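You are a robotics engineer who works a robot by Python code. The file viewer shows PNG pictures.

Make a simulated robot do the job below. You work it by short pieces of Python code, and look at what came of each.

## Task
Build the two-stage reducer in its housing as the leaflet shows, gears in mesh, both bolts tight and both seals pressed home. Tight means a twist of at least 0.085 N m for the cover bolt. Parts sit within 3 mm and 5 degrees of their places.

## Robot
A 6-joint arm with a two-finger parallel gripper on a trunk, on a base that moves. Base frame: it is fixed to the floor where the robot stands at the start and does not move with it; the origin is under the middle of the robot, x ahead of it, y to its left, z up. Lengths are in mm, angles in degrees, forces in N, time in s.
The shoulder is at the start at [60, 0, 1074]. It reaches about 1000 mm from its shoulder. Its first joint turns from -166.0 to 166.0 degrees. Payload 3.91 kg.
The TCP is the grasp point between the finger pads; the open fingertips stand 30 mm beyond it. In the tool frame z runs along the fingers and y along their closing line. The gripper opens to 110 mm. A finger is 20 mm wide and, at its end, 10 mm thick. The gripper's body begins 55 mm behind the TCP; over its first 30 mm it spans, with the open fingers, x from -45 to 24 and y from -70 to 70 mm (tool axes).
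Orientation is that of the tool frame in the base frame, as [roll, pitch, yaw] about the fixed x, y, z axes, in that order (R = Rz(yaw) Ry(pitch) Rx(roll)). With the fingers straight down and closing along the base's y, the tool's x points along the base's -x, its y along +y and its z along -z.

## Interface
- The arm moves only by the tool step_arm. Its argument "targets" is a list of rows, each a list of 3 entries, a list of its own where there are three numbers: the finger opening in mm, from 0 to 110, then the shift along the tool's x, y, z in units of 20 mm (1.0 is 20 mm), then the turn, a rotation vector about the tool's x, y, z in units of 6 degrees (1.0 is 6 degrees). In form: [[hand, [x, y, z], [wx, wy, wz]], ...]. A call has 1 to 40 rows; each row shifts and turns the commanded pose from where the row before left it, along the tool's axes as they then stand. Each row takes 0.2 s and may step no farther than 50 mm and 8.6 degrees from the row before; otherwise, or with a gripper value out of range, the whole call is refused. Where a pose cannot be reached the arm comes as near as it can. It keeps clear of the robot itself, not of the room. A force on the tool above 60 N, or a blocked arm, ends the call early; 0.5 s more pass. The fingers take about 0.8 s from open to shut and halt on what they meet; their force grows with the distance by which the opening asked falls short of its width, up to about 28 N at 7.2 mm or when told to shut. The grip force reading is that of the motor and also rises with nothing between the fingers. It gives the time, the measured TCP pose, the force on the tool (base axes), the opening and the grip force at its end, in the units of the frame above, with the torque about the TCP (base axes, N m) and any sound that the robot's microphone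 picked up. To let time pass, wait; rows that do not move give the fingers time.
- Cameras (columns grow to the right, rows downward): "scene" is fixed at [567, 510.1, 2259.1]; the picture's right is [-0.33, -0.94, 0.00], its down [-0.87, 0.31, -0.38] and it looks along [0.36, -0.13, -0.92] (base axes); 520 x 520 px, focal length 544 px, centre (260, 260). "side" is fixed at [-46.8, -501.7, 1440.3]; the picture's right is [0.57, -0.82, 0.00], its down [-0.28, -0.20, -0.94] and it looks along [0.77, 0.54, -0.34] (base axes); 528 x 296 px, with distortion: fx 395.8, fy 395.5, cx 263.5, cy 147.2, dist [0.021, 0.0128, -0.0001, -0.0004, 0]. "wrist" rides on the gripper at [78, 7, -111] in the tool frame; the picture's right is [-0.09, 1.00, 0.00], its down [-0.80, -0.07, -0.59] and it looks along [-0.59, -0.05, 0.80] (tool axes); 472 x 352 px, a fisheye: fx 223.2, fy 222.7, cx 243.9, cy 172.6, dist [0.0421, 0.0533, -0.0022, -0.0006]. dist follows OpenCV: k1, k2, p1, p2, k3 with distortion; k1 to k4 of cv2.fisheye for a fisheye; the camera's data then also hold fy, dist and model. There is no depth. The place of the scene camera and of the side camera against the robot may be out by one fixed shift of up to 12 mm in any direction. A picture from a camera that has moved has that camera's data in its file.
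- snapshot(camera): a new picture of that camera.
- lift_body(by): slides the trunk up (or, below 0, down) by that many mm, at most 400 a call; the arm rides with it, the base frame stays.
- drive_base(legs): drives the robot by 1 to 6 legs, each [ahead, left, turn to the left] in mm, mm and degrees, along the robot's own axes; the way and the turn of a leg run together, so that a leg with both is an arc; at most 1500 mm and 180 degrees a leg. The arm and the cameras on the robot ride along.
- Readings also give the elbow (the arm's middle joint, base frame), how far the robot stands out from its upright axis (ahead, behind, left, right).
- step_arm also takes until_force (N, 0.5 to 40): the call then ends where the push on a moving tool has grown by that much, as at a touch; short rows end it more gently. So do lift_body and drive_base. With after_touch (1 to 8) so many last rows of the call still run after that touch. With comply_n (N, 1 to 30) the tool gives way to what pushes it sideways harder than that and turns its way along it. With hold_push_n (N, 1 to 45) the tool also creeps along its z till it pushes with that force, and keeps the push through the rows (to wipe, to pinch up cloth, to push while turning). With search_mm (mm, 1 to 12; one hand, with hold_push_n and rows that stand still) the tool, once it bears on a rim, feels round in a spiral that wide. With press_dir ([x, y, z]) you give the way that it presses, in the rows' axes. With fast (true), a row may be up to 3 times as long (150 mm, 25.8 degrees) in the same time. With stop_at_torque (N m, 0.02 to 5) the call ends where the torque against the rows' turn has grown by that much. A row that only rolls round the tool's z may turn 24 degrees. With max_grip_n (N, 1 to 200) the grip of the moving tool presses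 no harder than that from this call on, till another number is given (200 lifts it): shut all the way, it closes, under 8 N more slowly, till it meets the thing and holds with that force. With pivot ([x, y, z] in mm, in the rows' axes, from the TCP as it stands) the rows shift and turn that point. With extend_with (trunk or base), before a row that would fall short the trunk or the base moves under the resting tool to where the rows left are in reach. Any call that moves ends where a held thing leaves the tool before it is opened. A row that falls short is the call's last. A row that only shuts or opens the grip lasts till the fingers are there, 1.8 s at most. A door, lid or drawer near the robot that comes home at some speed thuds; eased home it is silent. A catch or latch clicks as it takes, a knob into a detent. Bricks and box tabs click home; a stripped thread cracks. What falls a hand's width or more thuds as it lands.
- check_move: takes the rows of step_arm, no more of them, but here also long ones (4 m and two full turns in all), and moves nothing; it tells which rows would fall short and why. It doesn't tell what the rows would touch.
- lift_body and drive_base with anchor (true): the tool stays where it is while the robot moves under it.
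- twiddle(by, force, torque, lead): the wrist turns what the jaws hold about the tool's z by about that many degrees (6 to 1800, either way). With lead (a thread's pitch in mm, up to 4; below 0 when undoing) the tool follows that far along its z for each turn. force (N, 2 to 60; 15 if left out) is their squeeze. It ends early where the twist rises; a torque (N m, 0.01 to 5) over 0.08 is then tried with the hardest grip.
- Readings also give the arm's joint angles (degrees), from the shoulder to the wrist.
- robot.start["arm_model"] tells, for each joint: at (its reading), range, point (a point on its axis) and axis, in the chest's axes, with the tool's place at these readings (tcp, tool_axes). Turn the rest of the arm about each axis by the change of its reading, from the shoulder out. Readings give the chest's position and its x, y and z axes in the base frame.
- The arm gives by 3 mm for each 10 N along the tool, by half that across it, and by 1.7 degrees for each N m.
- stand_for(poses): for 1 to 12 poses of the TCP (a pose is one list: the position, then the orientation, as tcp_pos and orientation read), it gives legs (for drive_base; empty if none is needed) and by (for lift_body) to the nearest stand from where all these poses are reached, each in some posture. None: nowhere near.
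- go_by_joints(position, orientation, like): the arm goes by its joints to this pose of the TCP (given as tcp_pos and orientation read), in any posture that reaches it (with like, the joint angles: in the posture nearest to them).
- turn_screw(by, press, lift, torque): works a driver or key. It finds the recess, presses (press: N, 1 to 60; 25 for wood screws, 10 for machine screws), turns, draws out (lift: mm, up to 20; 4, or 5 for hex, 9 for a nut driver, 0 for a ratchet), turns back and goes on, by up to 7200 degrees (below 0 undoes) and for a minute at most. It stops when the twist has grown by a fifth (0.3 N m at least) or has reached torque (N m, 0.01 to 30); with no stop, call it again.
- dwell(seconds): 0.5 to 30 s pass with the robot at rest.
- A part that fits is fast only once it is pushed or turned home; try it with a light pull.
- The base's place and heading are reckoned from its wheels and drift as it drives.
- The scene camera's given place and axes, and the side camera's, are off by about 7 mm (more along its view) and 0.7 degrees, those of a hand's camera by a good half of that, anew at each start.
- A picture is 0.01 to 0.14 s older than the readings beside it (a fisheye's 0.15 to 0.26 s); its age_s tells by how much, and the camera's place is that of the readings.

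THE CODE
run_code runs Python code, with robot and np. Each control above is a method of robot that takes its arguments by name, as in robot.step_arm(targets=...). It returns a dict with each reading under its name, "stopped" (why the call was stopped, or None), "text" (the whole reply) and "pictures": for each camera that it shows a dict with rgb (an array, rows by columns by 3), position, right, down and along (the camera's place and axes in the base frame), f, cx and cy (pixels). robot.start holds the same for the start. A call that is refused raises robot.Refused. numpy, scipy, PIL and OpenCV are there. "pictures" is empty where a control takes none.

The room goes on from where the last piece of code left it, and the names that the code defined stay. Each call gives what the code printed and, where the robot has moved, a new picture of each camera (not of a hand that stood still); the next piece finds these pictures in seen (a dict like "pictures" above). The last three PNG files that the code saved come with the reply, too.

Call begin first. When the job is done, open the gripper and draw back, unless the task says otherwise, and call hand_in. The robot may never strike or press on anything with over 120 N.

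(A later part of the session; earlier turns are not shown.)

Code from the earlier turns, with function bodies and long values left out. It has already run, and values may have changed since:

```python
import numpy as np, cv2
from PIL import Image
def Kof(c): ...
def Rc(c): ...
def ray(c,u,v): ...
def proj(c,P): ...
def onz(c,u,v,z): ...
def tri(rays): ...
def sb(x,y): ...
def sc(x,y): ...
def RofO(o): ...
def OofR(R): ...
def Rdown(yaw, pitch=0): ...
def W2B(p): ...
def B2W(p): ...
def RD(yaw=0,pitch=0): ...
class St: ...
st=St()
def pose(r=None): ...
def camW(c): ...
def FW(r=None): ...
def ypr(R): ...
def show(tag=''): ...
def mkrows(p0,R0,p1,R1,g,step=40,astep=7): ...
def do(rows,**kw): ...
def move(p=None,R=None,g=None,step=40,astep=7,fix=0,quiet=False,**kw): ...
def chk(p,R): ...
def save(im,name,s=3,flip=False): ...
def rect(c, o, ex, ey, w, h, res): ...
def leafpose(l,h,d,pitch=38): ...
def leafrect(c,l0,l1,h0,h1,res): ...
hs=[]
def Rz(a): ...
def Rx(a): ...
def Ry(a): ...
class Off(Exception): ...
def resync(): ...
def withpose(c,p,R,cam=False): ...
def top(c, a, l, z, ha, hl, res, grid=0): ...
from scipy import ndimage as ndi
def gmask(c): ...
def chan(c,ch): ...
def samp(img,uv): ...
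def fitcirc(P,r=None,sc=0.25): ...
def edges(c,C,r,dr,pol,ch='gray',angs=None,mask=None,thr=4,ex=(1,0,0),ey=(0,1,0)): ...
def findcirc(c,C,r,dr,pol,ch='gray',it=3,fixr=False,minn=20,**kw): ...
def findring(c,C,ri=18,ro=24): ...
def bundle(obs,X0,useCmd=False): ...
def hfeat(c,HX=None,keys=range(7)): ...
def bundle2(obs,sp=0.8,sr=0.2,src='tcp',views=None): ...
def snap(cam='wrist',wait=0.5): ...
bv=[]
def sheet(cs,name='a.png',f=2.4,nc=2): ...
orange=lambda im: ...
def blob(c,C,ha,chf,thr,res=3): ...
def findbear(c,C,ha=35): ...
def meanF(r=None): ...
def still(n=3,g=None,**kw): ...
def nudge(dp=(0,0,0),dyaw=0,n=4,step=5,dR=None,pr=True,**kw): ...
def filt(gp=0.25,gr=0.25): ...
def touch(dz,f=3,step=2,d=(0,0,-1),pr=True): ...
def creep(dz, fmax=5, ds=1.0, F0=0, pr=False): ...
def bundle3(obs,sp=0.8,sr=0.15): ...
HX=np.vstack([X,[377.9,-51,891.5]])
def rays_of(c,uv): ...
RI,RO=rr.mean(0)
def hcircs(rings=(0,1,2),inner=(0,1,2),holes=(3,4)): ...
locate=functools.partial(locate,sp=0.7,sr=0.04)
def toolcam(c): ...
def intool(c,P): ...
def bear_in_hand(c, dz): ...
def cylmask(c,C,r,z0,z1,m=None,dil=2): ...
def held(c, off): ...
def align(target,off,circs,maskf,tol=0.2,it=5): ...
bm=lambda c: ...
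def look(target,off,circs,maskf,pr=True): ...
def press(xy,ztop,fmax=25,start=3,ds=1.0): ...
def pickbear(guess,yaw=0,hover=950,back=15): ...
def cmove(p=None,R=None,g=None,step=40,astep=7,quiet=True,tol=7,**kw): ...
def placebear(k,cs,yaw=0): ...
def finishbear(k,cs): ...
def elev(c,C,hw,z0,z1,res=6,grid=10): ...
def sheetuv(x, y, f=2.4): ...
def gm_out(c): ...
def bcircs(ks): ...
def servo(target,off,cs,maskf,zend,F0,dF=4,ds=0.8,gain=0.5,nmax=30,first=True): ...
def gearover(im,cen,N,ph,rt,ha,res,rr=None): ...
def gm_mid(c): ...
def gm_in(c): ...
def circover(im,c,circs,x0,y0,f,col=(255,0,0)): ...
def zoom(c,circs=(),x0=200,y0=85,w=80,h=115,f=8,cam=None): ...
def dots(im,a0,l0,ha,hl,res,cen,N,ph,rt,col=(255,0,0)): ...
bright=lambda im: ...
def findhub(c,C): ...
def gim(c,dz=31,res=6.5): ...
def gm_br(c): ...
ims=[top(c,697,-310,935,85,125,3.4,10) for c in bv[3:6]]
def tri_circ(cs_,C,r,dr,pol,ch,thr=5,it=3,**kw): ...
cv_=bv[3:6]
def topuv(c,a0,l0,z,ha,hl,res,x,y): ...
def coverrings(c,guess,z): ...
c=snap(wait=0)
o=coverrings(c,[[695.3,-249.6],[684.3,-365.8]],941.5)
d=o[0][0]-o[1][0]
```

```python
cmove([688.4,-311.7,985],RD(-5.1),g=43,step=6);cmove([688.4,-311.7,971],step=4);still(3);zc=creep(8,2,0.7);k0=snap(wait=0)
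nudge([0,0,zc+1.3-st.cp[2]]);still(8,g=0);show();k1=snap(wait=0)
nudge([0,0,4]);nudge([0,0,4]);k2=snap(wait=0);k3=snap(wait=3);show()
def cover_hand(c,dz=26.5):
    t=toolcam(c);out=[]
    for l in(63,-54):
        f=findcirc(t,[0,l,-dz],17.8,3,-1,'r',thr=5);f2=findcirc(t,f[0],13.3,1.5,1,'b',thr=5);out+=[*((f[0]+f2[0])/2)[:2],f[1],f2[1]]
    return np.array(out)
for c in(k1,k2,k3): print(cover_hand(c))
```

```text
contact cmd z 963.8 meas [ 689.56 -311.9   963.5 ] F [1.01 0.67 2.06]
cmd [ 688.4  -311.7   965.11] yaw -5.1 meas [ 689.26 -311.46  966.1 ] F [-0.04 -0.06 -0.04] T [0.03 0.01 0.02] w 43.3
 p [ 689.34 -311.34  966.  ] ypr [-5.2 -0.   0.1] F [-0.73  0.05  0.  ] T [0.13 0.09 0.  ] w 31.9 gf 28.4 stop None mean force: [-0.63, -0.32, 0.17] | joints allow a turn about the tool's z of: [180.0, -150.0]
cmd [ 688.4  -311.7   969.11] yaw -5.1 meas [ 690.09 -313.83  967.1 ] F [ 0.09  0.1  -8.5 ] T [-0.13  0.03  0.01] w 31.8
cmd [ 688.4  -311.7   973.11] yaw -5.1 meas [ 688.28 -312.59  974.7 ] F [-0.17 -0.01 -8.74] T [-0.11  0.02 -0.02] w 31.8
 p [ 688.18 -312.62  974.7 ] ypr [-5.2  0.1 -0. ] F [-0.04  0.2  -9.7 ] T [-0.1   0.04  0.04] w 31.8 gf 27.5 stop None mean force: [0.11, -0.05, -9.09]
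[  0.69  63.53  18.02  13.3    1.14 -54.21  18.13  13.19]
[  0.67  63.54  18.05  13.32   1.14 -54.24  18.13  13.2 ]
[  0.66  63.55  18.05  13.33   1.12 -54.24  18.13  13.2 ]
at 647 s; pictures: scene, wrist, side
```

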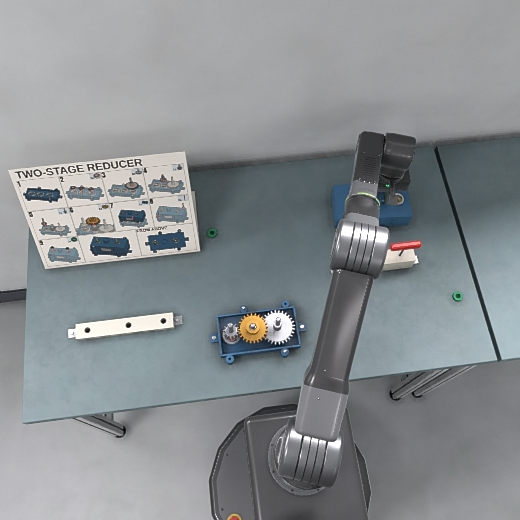

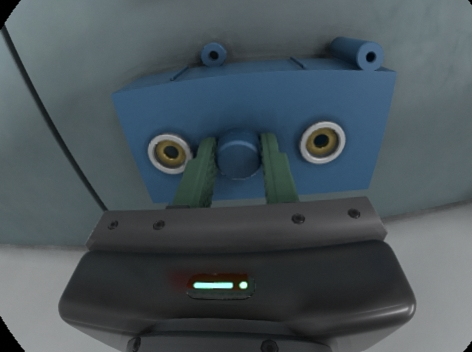

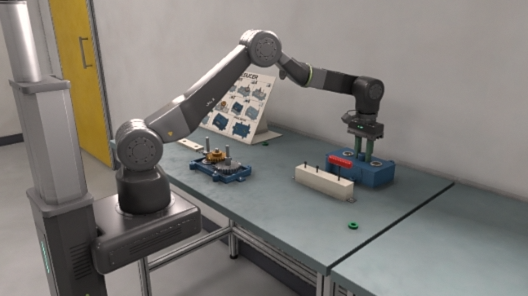

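```python
cmove([688.4,-311.7,980],step=4);cmove([680,-150,980],step=12);cmove([650,-30,980],step=12);c=snap(wait=0);print(cover_hand(c))
cmove(None,RD(80),astep=5);c=snap(wait=0);print(cover_hand(c))
cmove(None,RD(165),astep=5);c=snap(wait=0.5);print(cover_hand(c),st.r['joint angles']);show()
```

```text
[  0.69  63.55  18.    13.33   1.13 -54.18  18.12  13.22]
[  1.22  63.64  17.59  14.32   1.33 -54.06  18.05  13.28]
[  1.07  63.23  17.9   13.4    1.51 -54.34  17.59  14.56] [-4.2, 48.2, 0.0, 69.0, 0.0, 62.6, -161.4]
 p [651.44 -29.09 982.  ] ypr [164.9  -0.    0. ] F [-0.96  0.2  -9.4 ] T [ 0.09 -0.02 -0.02] w 31.9 gf 28.3 stop None mean force: [0.3, -0.5, -9.34]
at 663 s; pictures: scene, wrist, side
```

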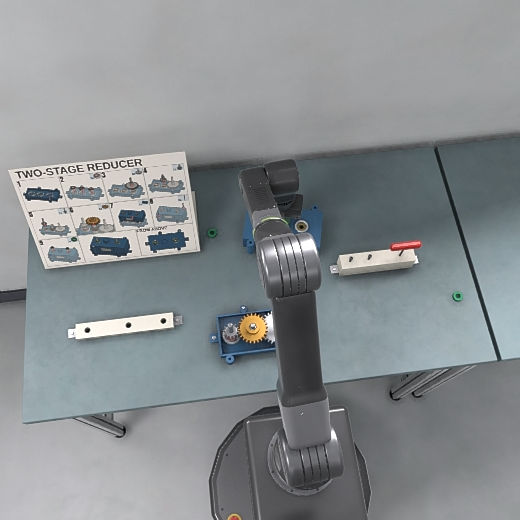

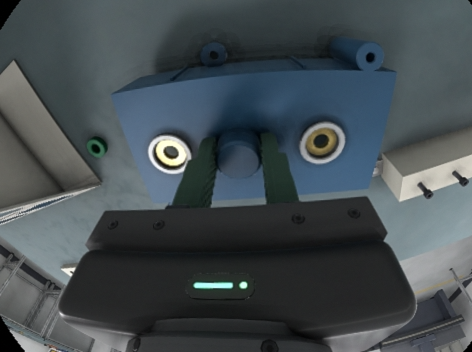

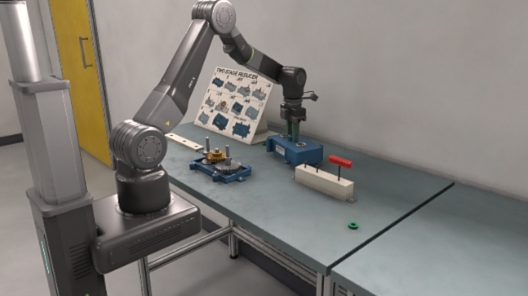

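```python
cmove([590,20,985],step=12);cmove([560,50,1092],step=12);cmove([500,76,1092],RD(175),step=12);cmove([HX[1,0],HX[1,1],1092],RD(179.5),step=12);still(4);show();print(st.r['joint angles'])
c=snap(wait=0);print(cover_hand(c));save(c['rgb'][:220,50:430],'b.png',4,False);cv0=c
```

```text
p [ 379.13   75.06 1092.9 ] ypr [179.5   0.1   0. ] F [ 0.05  0.22 -8.3 ] T [0.11 0.02 0.  ] w 31.9 gf 28.0 stop None mean force: [0.23, 0.06, -8.87] | joints allow a turn about the tool's z of: [320.0, -10.0]
[-25.5, 9.6, 0.0, 107.5, 0.1, 63.0, -154.7]
[  0.69  63.42  18.05  13.34   0.96 -54.16  17.99  13.68]
at 673 s; pictures: scene, wrist, side, b.png
```

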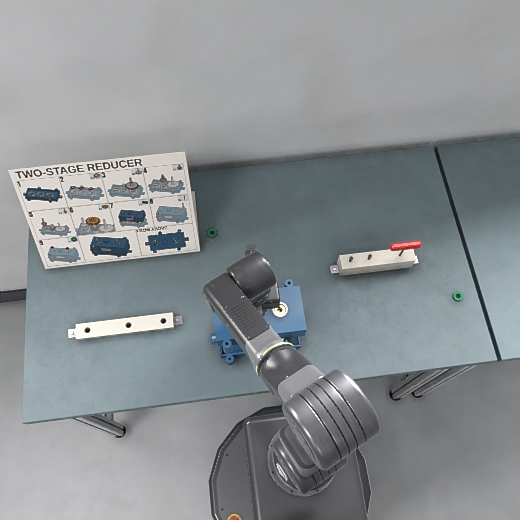

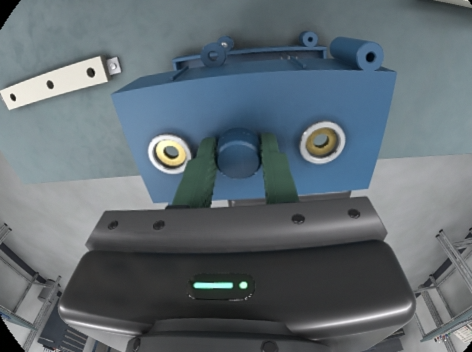

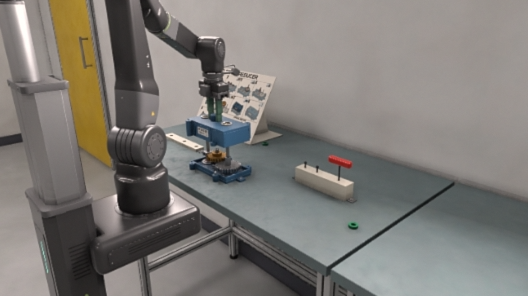

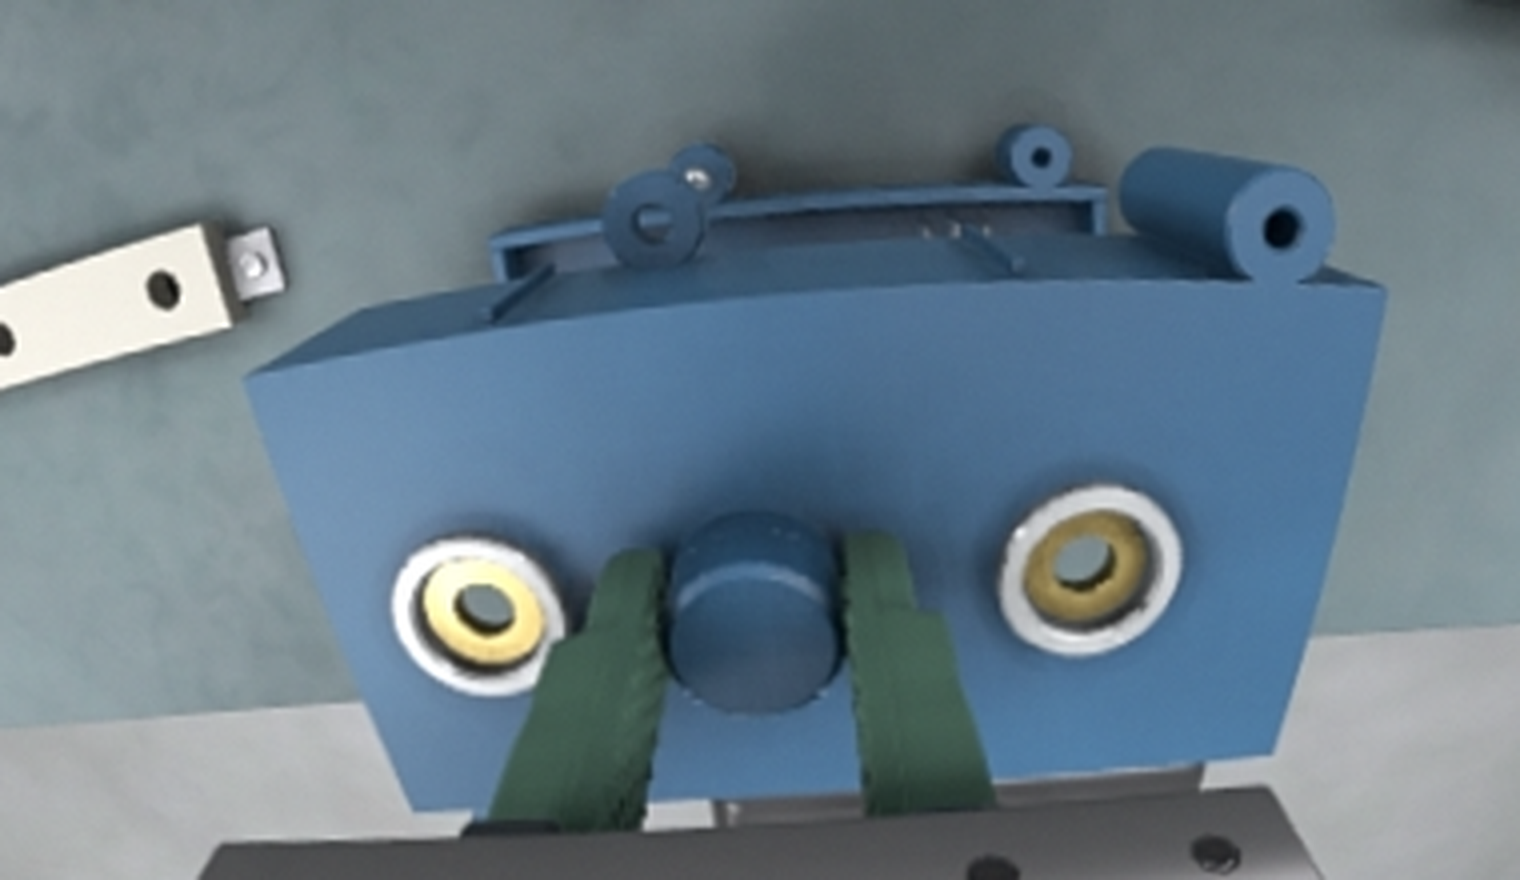

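```python
def polymask(c,P,m=None,dil=2):
    uv=proj(c,P);h=cv2.convexHull(np.round(uv).astype(np.int32));M=np.zeros((352,472),np.uint8);cv2.fillConvexPoly(M,h,1)
    M=ndi.binary_dilation(M>0,iterations=dil);return M if m is None else M|m
def gm_cov(c):
    t=toolcam(c);m=cylmask(t,[-62,95],10,-31,-87,dil=1);m=cylmask(t,[-62,-14],10,-75,-87,m,dil=1)
    yy,xx=np.mgrid[:352,:472];return m|(yy>58)
blue=lambda im:im[...,2]-im[...,0]
print(findcirc(hs[14],HX[4],10,1.5,-1,'b',thr=2))
cs=[(HX[4],3.1,1,'b',8)]
cb=np.array([0.3,0.1,-36])
c,e,z=look(HX[1],cb,cs,gm_cov);print([len(x[2]) for x in c['E']])
nudge([*e,-15],step=4);c,e,z=look(HX[1],cb,cs,gm_cov)
nudge([*e*.7,-18],step=4);c,e,z=look(HX[1],cb,cs,gm_cov)
nudge([*e*.7,-18],step=4);c,e,z=look(HX[1],cb,cs,gm_cov);print([len(x[2]) for x in c['E']])
Image.fromarray(top(c,430,60,904.5,35,115,6,10)).save('a.png')
```

```text
(array([441.02, -18.58, 904.45]), np.float64(10.076056238500732), np.float64(0.19770842738791483), 72)
   err [ 0.95 -0.06] z of part 1056.8 ypr [179.5    0.11  -0.01]
[24]
cmd [ 379.82   75.53 1077.36] yaw 179.5 meas [ 379.8   74.8 1077.8] F [ 0.29 -0.1  -9.11] T [ 0.13  0.02 -0.01] w 31.9
   err [-0.48  0.58] z of part 1041.7 ypr [179.5    0.1   -0.01]
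cmd [ 379.48   75.94 1059.36] yaw 179.5 meas [ 377.97   77.98 1060.  ] F [ 0.04  0.09 -9.09] T [ 0.1  -0.01 -0.03] w 31.9
   err [ 0.43 -2.  ] z of part 1023.9 ypr [179.5   0.1  -0. ]
cmd [ 379.78   74.54 1041.36] yaw 179.5 meas [ 380.63   76.62 1041.8 ] F [-0.01  0.09 -9.17] T [ 0.1   0.01 -0.01] w 31.9
   err [-0.3   0.06] z of part 1005.9 ypr [179.5   0.1   0. ]
[24]
at 679 s; pictures: scene, wrist, side, a.png
```

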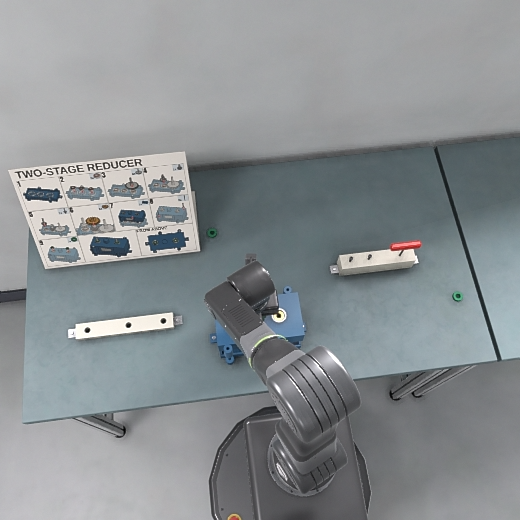

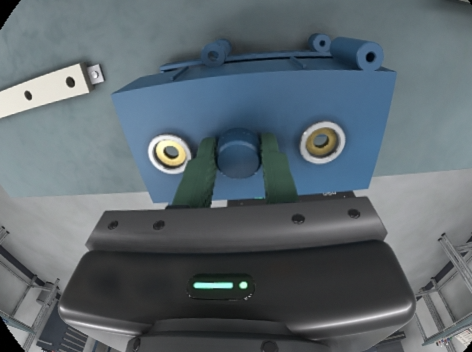

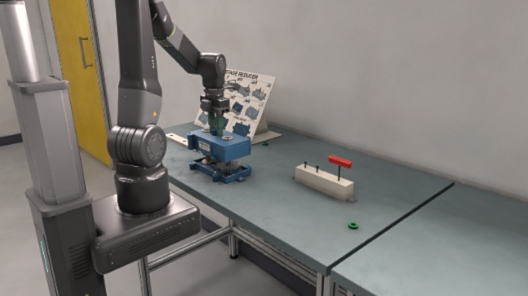

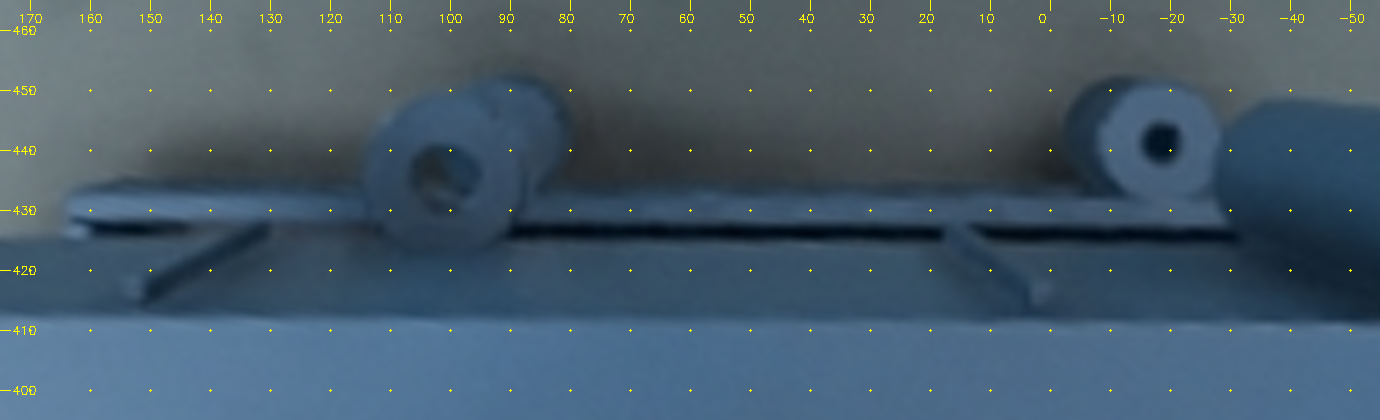

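```python
c,e,z,F=servo(HX[1],cb,cs,gm_cov,982,-9.1,dF=3.5,ds=1.3,first=False,nmax=22,gain=0.4);print([len(x[2]) for x in c['E']])
save(c['rgb'][:220,50:430],'b.png',4,False)
```

```text
err [-0.29  0.07] z of part 1005.9 ypr [179.5   0.1   0. ]
cmdz 1040.1 err [0.07 0.56] z 1005.0 F [ 0.09 -0.18 -8.94] T [ 0.15 -0.01  0.02]
cmdz 1038.8 err [-0.01  0.09] z 1003.2 F [ 0.02 -0.06 -9.14] T [0.08 0.01 0.  ]
cmdz 1037.5 err [-0.6   0.69] z 1001.5 F [-0.06  0.3  -9.29] T [0.12 0.03 0.  ]
cmdz 1036.2 err [-0.88 -0.02] z 1001.8 F [ 0.02 -0.08 -8.99] T [0.14 0.02 0.01]
cmdz 1034.9 err [-0.11  0.25] z 998.5 F [-0.06  0.12 -8.55] T [ 0.1  -0.03  0.04]
cmdz 1033.6 err [0.36 0.07] z 997.1 F [ 0.    0.   -9.08] T [ 0.13 -0.    0.  ]
cmdz 1032.3 err [-0.58 -0.98] z 997.1 F [ 0.16  0.17 -8.9 ] T [ 0.12 -0.03  0.  ]
cmdz 1031.0 err [0.55 1.06] z 995.4 F [-0.08  0.22 -9.12] T [ 0.13 -0.04 -0.02]
cmdz 1029.7 err [-0.13  0.12] z 993.6 F [ 0.33 -0.11 -9.17] T [ 0.12 -0.02  0.03]
cmdz 1028.4 err [ 0.35 -0.31] z 992.3 F [ 0.12 -0.21 -9.18] T [ 0.16 -0.    0.02]
cmdz 1027.1 err [-0.05  0.22] z 991.1 F [-0.06 -0.07 -8.83] T [ 0.15 -0.02  0.  ]
cmdz 1025.8 err [0.22 0.28] z 989.5 F [-0.14 -0.12 -8.92] T [ 0.15 -0.02  0.  ]
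cmdz 1024.5 err [ 0.47 -0.62] z 988.7 F [ 0.33 -0.26 -9.35] T [0.15 0.   0.01]
cmdz 1023.2 err [-0.11  0.46] z 986.9 F [-0.39 -0.07 -8.7 ] T [ 0.12  0.04 -0.02]
cmdz 1021.9 err [0.21 0.44] z 985.1 F [-0.5   0.62 -8.66] T [0.16 0.01 0.02]
cmdz 1020.6 err [-0.43 -0.23] z 984.4 F [-0.87  0.23 -9.09] T [ 0.13 -0.   -0.05]
cmdz 1019.3 err [ 0.11 -0.16] z 983.3 F [-0.52  0.45 -9.16] T [ 0.14 -0.01  0.  ]
cmdz 1018.0 err [-0.33  0.07] z 983.0 F [-0.62  0.5  -9.37] T [ 0.13  0.02 -0.03]
cmdz 1016.7 err [0.07 0.01] z 981.6 F [-0.46  0.79 -8.94] T [ 0.12  0.02 -0.04]
[8]
at 700 s; pictures: scene, wrist, side, b.png
```

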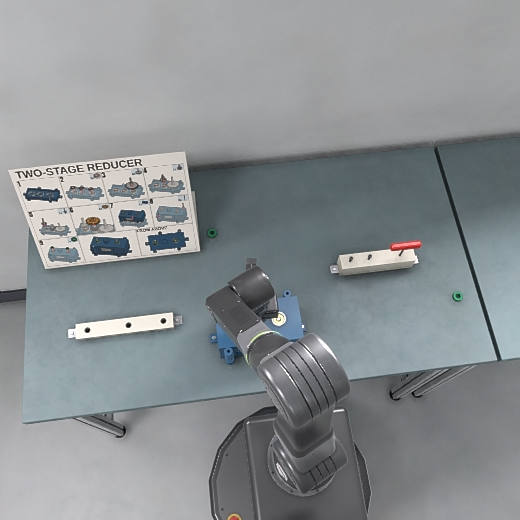

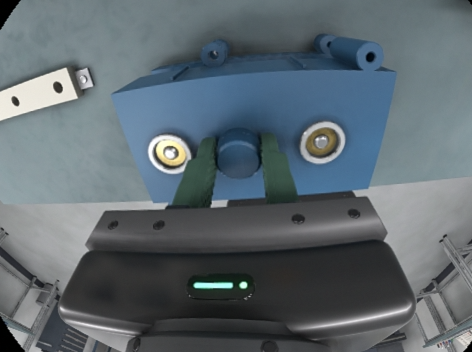

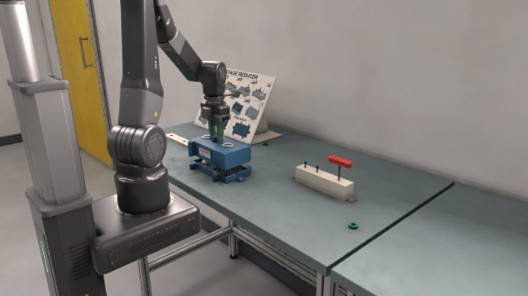

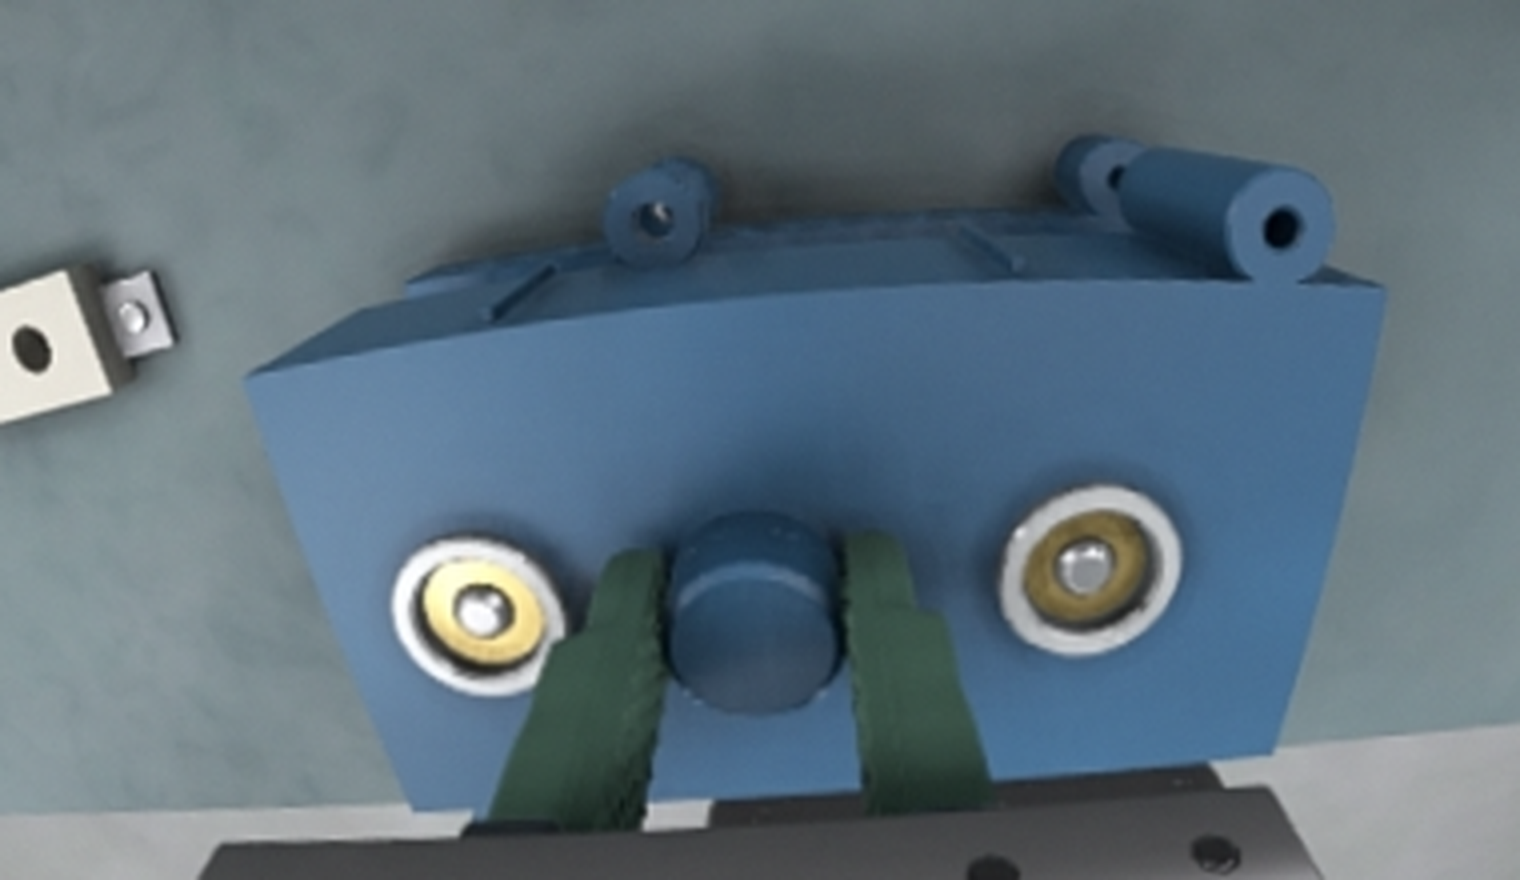

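```python
F=meanF()
for i in range(34):
    lat=np.clip(F[:2]*0.1,-.3,.3) if np.hypot(*F[:2])>0.8 else np.zeros(2)
    F=nudge([*lat,-1.0])
    if F[2]>3 or (F[2]>-4 and pose()[0][2]>993): break
c=snap(wait=0);save(c['rgb'][:220,50:430],'b.png',4,False)
```

```text
cmd [ 379.26   75.45 1015.66] yaw 179.5 meas [ 379.1    75.16 1016.6 ] F [-1.03  0.5  -9.21] T [ 0.13  0.01 -0.04] w 31.9
cmd [ 379.16   75.5  1014.66] yaw 179.5 meas [ 378.96   75.33 1014.6 ] F [-0.05  0.22 -8.74] T [ 0.16 -0.   -0.03] w 31.9
cmd [ 379.16   75.5  1013.66] yaw 179.5 meas [ 380.45   75.56 1013.2 ] F [-0.67  0.85 -8.77] T [ 0.13  0.03 -0.03] w 31.9
cmd [ 379.09   75.58 1012.66] yaw 179.5 meas [ 380.19   75.81 1012.6 ] F [-0.27 -0.06 -8.8 ] T [ 0.16 -0.01  0.  ] w 31.9
cmd [ 379.09   75.58 1011.66] yaw 179.5 meas [ 380.1    75.28 1011.4 ] F [-0.67  0.24 -9.28] T [ 0.15  0.   -0.08] w 31.9
cmd [ 379.09   75.58 1010.66] yaw 179.5 meas [ 380.1    75.28 1011.4 ] F [-0.91  0.29 -8.99] T [ 0.13 -0.01 -0.03] w 31.9
cmd [ 379.     75.61 1009.66] yaw 179.5 meas [ 380.04   75.57 1010.6 ] F [-0.81  0.11 -8.86] T [0.1  0.03 0.  ] w 31.9
cmd [ 378.92   75.62 1008.66] yaw 179.5 meas [ 379.1    76.59 1009.1 ] F [-0.63 -0.41 -8.99] T [0.12 0.02 0.02] w 31.9
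cmd [ 378.92   75.62 1007.66] yaw 179.5 meas [ 379.24   74.99 1007.5 ] F [-0.28  0.07 -8.81] T [ 0.13 -0.01  0.  ] w 31.9
cmd [ 378.92   75.62 1006.66] yaw 179.5 meas [ 379.76   76.84 1005.1 ] F [-0.6   0.76 -8.84] T [ 0.16  0.01 -0.09] w 31.9
cmd [ 378.86   75.7  1005.66] yaw 179.5 meas [ 379.76   76.84 1005.2 ] F [-0.72  0.55 -9.28] T [ 0.15  0.02 -0.04] w 31.9
cmd [ 378.79   75.75 1004.66] yaw 179.5 meas [ 380.05   75.06 1005.1 ] F [-0.01  0.41 -8.89] T [ 0.16 -0.01  0.01] w 31.9
cmd [ 378.79   75.75 1003.66] yaw 179.5 meas [ 379.51   75.66 1003.  ] F [ 0.14 -0.02 -9.1 ] T [ 0.16 -0.   -0.02] w 31.9
cmd [ 378.79   75.75 1002.66] yaw 179.5 meas [ 379.33   74.6  1002.3 ] F [ 0.26  0.82 -9.04] T [ 0.13 -0.04 -0.01] w 31.9
cmd [ 378.81   75.83 1001.66] yaw 179.5 meas [ 379.33   74.6  1002.3 ] F [ 0.03  0.48 -8.94] T [ 0.09 -0.    0.01] w 31.9
cmd [ 378.81   75.83 1000.66] yaw 179.5 meas [ 378.96   76.77 1001.6 ] F [ 0.62  0.05 -9.08] T [ 0.09 -0.06  0.01] w 31.9
cmd [378.81  75.83 999.66] yaw 179.5 meas [ 380.33   76.56 1000.6 ] F [-0.35 -0.03 -9.16] T [0.13 0.02 0.02] w 31.9
cmd [378.81  75.83 998.66] yaw 179.5 meas [378.9   75.63 997.9 ] F [ 0.29  0.01 -8.81] T [ 0.09 -0.04 -0.02] w 31.9
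cmd [378.81  75.83 997.66] yaw 179.5 meas [378.9   75.63 997.9 ] F [ 0.32 -0.08 -8.88] T [ 0.11 -0.07  0.02] w 31.9
cmd [378.81  75.83 996.66] yaw 179.5 meas [378.49  75.64 997.2 ] F [ 0.9  -1.11 -8.61] T [ 0.03 -0.1  -0.03] w 31.8
cmd [378.9   75.72 995.66] yaw 179.5 meas [378.77  75.29 995.  ] F [ 0.61 -0.26 -8.82] T [ 0.13 -0.06 -0.03] w 31.8
cmd [378.9   75.72 994.66] yaw 179.5 meas [380.08  75.38 995.4 ] F [-0.72  0.95 -8.68] T [ 0.15  0.02 -0.01] w 31.8
cmd [378.83  75.82 993.66] yaw 179.5 meas [379.45  75.44 992.8 ] F [ 0.   -0.2  -8.75] T [ 0.19  0.03 -0.01] w 31.8
cmd [378.83  75.82 992.66] yaw 179.5 meas [378.51  75.54 992.1 ] F [-0.26  0.66 -8.99] T [0.18 0.02 0.02] w 31.8
cmd [378.83  75.82 991.66] yaw 179.5 meas [379.58  75.78 990.7 ] F [ 0.56  0.51 -8.64] T [ 0.15 -0.03 -0.04] w 31.8
cmd [378.83  75.82 990.66] yaw 179.5 meas [379.01  75.14 989.7 ] F [ 1.59  1.04 -8.62] T [ 0.13 -0.06 -0.01] w 31.8
cmd [378.99  75.92 989.66] yaw 179.5 meas [379.45  75.44 989.5 ] F [-0.54 -0.44 -6.15] T [-0.19 -0.03 -0.08] w 31.9
cmd [378.99  75.92 988.66] yaw 179.5 meas [379.21  75.59 989.6 ] F [ 0.81 -1.83 -1.75] T [-0.05 -0.   -0.02] w 31.9
cmd [379.07  75.74 987.66] yaw 179.5 meas [379.35  75.42 989.6 ] F [-0.89  1.11  1.34] T [0.3  0.04 0.18] w 31.9
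cmd [378.98  75.85 986.66] yaw 179.5 meas [379.26  75.4  989.6 ] F [ 1.69 -1.47  1.59] T [-0.06 -0.1  -0.04] w 31.8
cmd [379.15  75.7  985.66] yaw 179.5 meas [379.26  75.4  989.6 ] F [ 2.03 -2.33  4.16] T [-0.17 -0.07 -0.08] w 31.8
at 734 s; pictures: scene, wrist, side, b.png
```

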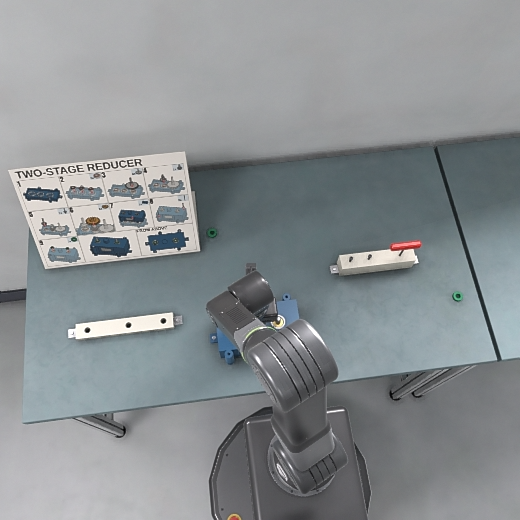

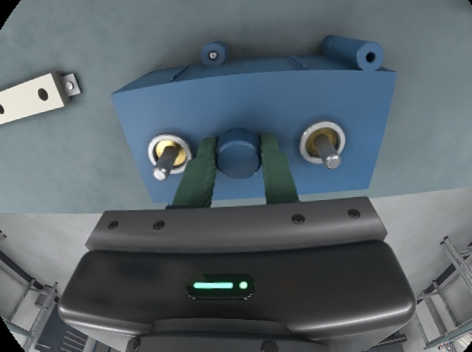

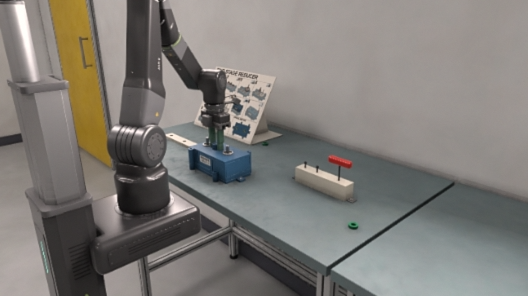

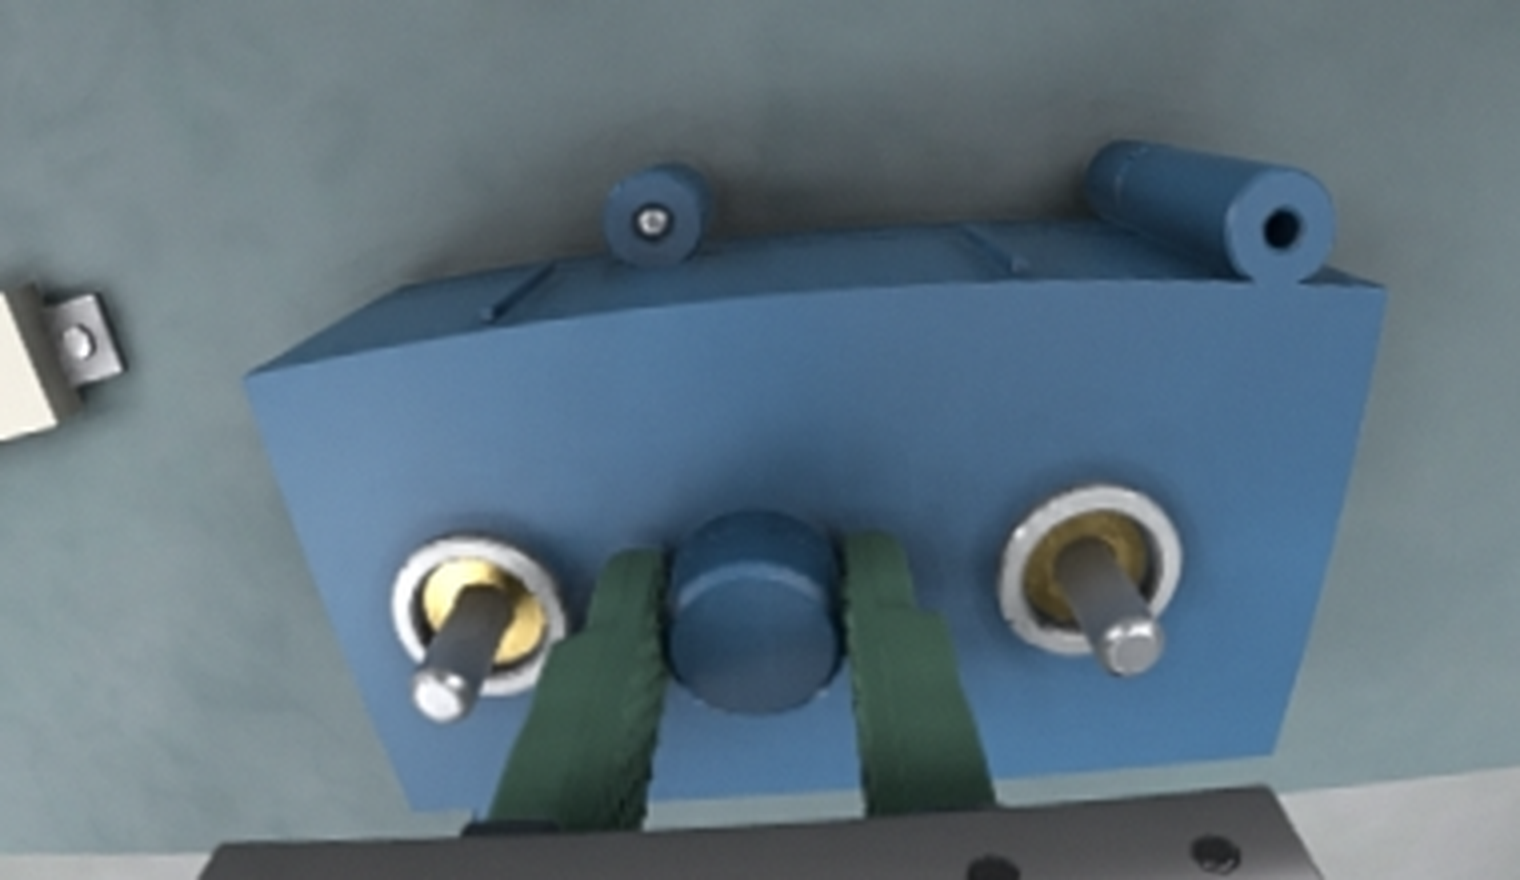

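```python
nudge([0,0,2]);still(5,g=42);nudge([0,0,60],step=10)
cmove([400,76,1050],RD(90),g=80);cmove([400,76,1050],RD(0))
mv=[]
for p,yaw in [([400,70,1050],0),([370,140,1040],0),([450,0,1040],0),([420,70,1045],0),([380,130,1040],90),([380,30,1040],-90),([370,60,1040],0)]:
    if abs(yaw-ypr(st.cR)[0])>100: cmove([400,70,1050],RD(0))
    cmove(p,RD(yaw));mv.append(snap())
sheet(mv[:6],f=2)
CX={}
for nm,C,r,dr,pol,ch in [('ringOut',[*HX[2,:2],964],17.9,3,-1,'r'),('ringIn',[*HX[0,:2],964],17.9,3,-1,'r'),('bolt3',[*HX[3,:2],959],3.4,2.5,1,'b'),('bolt4',[*HX[4,:2],959],3.4,2.5,1,'b')]:
    CX[nm]=tri_circ(mv,C,r,dr,pol,ch);print(nm,CX[nm])
```

```text
cmd [379.15  75.7  987.66] yaw 179.5 meas [379.26  75.4  989.6 ] F [ 1.74 -2.34  1.12] T [0.15 0.   0.03] w 31.8
cmd [ 379.15   75.7  1047.66] yaw 179.5 meas [ 378.99   74.73 1047.7 ] F [ 0.08 -0.07  0.12] T [ 0.03 -0.    0.  ] w 41.8
ringOut (array([378.32,  12.91, 963.54]), np.float64(17.731386141449363), array([0.9, 0.9, 0.5, 0.7, 0.4, 0.8]), array([17.69, 17.56, 17.79, 17.73, 17.9 , 17.72]))
ringIn (array([379.13, 130.39, 962.95]), np.float64(17.83474696599507), array([1.1, 0.9, 0.7, 0.4, 1.1, 0.6, 0.7]), array([17.79, 17.83, 17.71, 17.9 , 17.74, 17.88, 17.99]))
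bolt3 (array([315.86, 142.83, 957.47]), np.float64(3.4641032459631504), array([1.2, 0.6, 1. , 0.4, 0.6]), array([3.56, 3.4 , 3.44, 3.48, 3.44]))
bolt4 (array([441.74, -19.12, 957.71]), np.float64(3.4494271876351577), array([0.6, 0.7, 0.7]), array([3.32, 3.49, 3.53]))
at 767 s; pictures: scene, wrist, side, a.png
```

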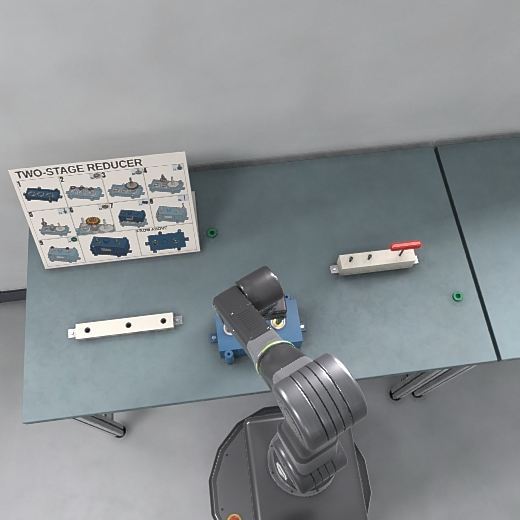

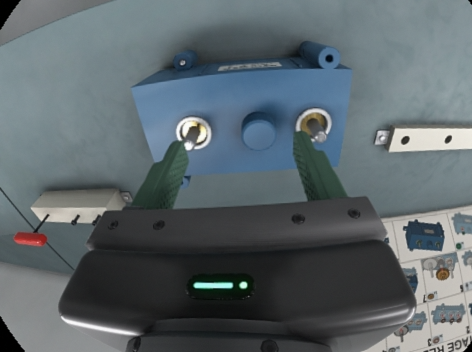

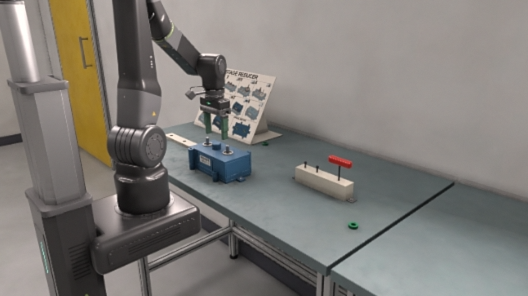

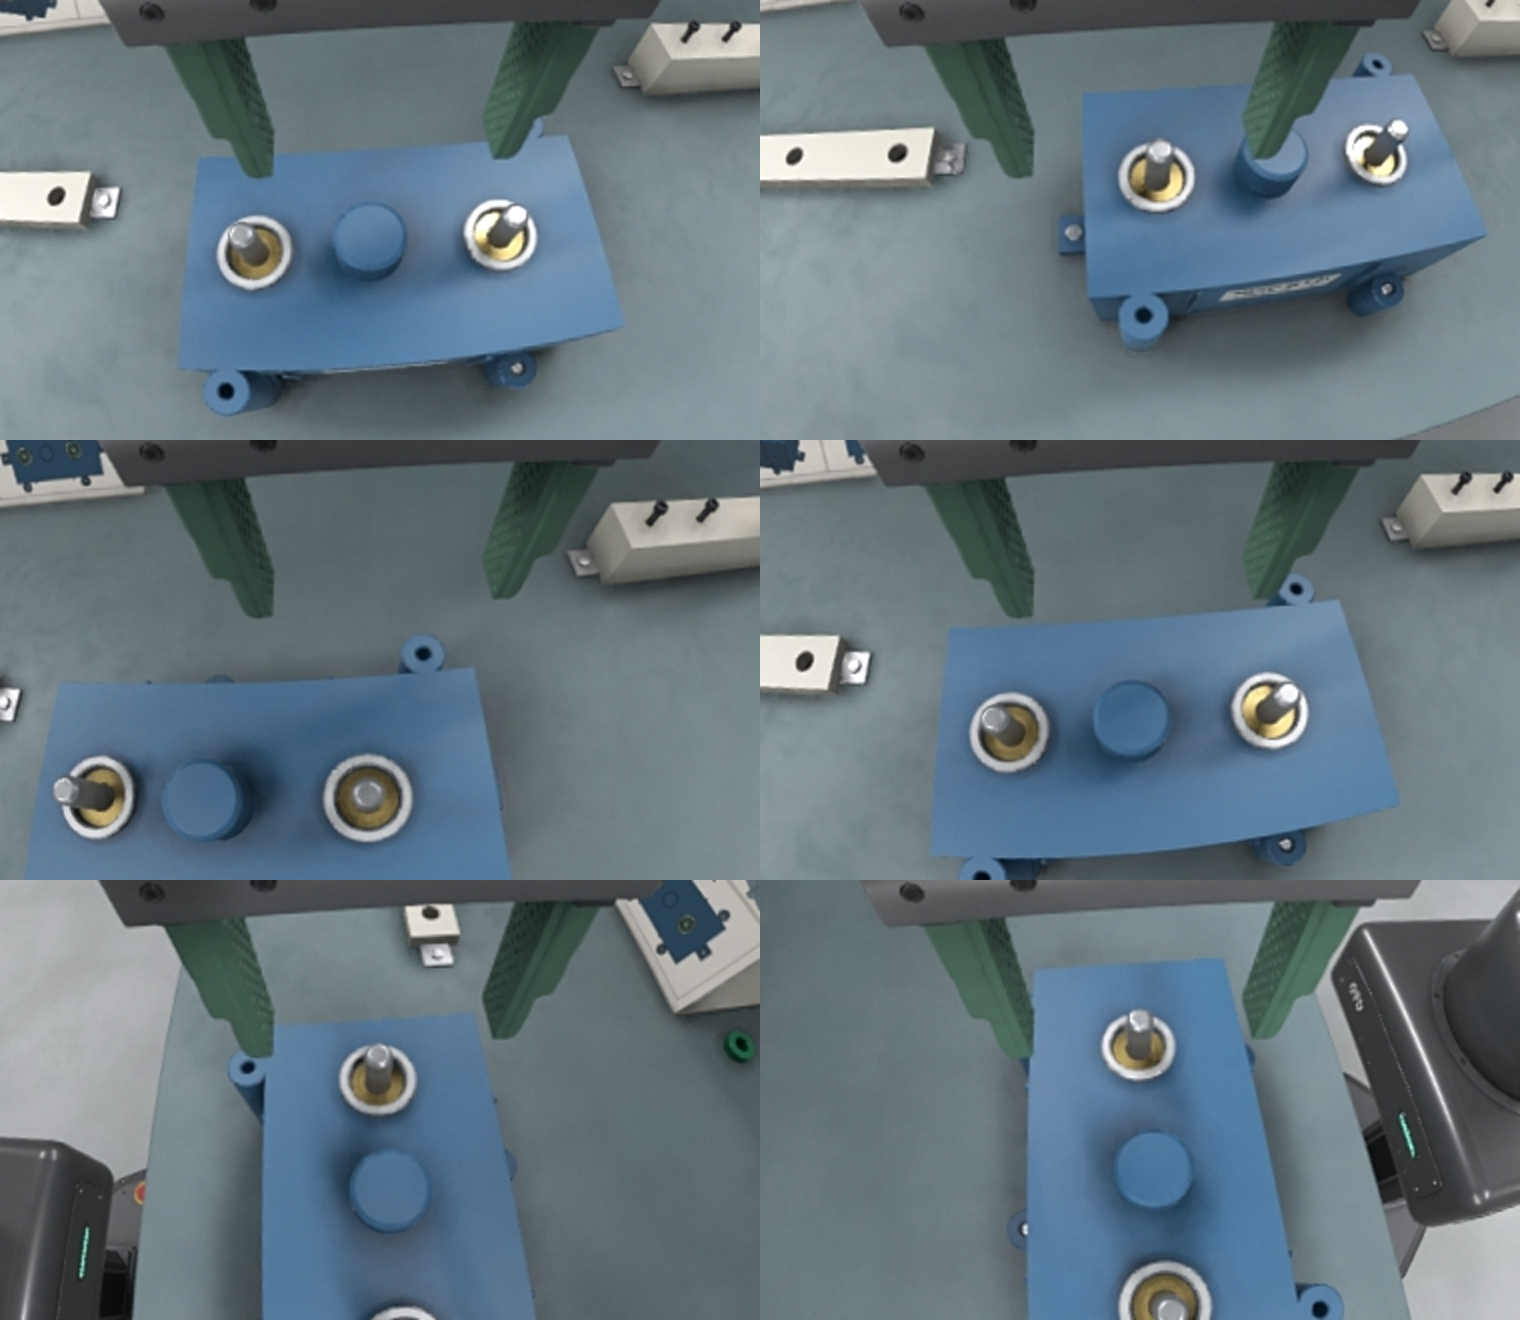

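```python
CV=np.array([[*HX[0,:2],963.5],[*HX[2,:2],963.5],[315.95,142.7,957.7],[441.5,-18.9,957.7]])
lab=rect(mv[1],[325.5,135,955],[0,-1,0],[0,0,-1],120,50,9);Image.fromarray(lab).save('c.png')
cmove([480,-120,1050],g=50);nb=[]
for p,yaw,pit in [([600,-245,1020],0,0),([545,-215,995],0,0),([545,-260,995],0,0),([500,-225,990],0,25),([470,-225,975],0,45)]:
    if pit==25: cmove([520,-225,1010])
    cmove(p,RD(yaw,pit),step=20);nb.append(snap())
sheet(nb,f=2.2)
```

```text
at 780 s; pictures: scene, wrist, side, c.png, a.png
```

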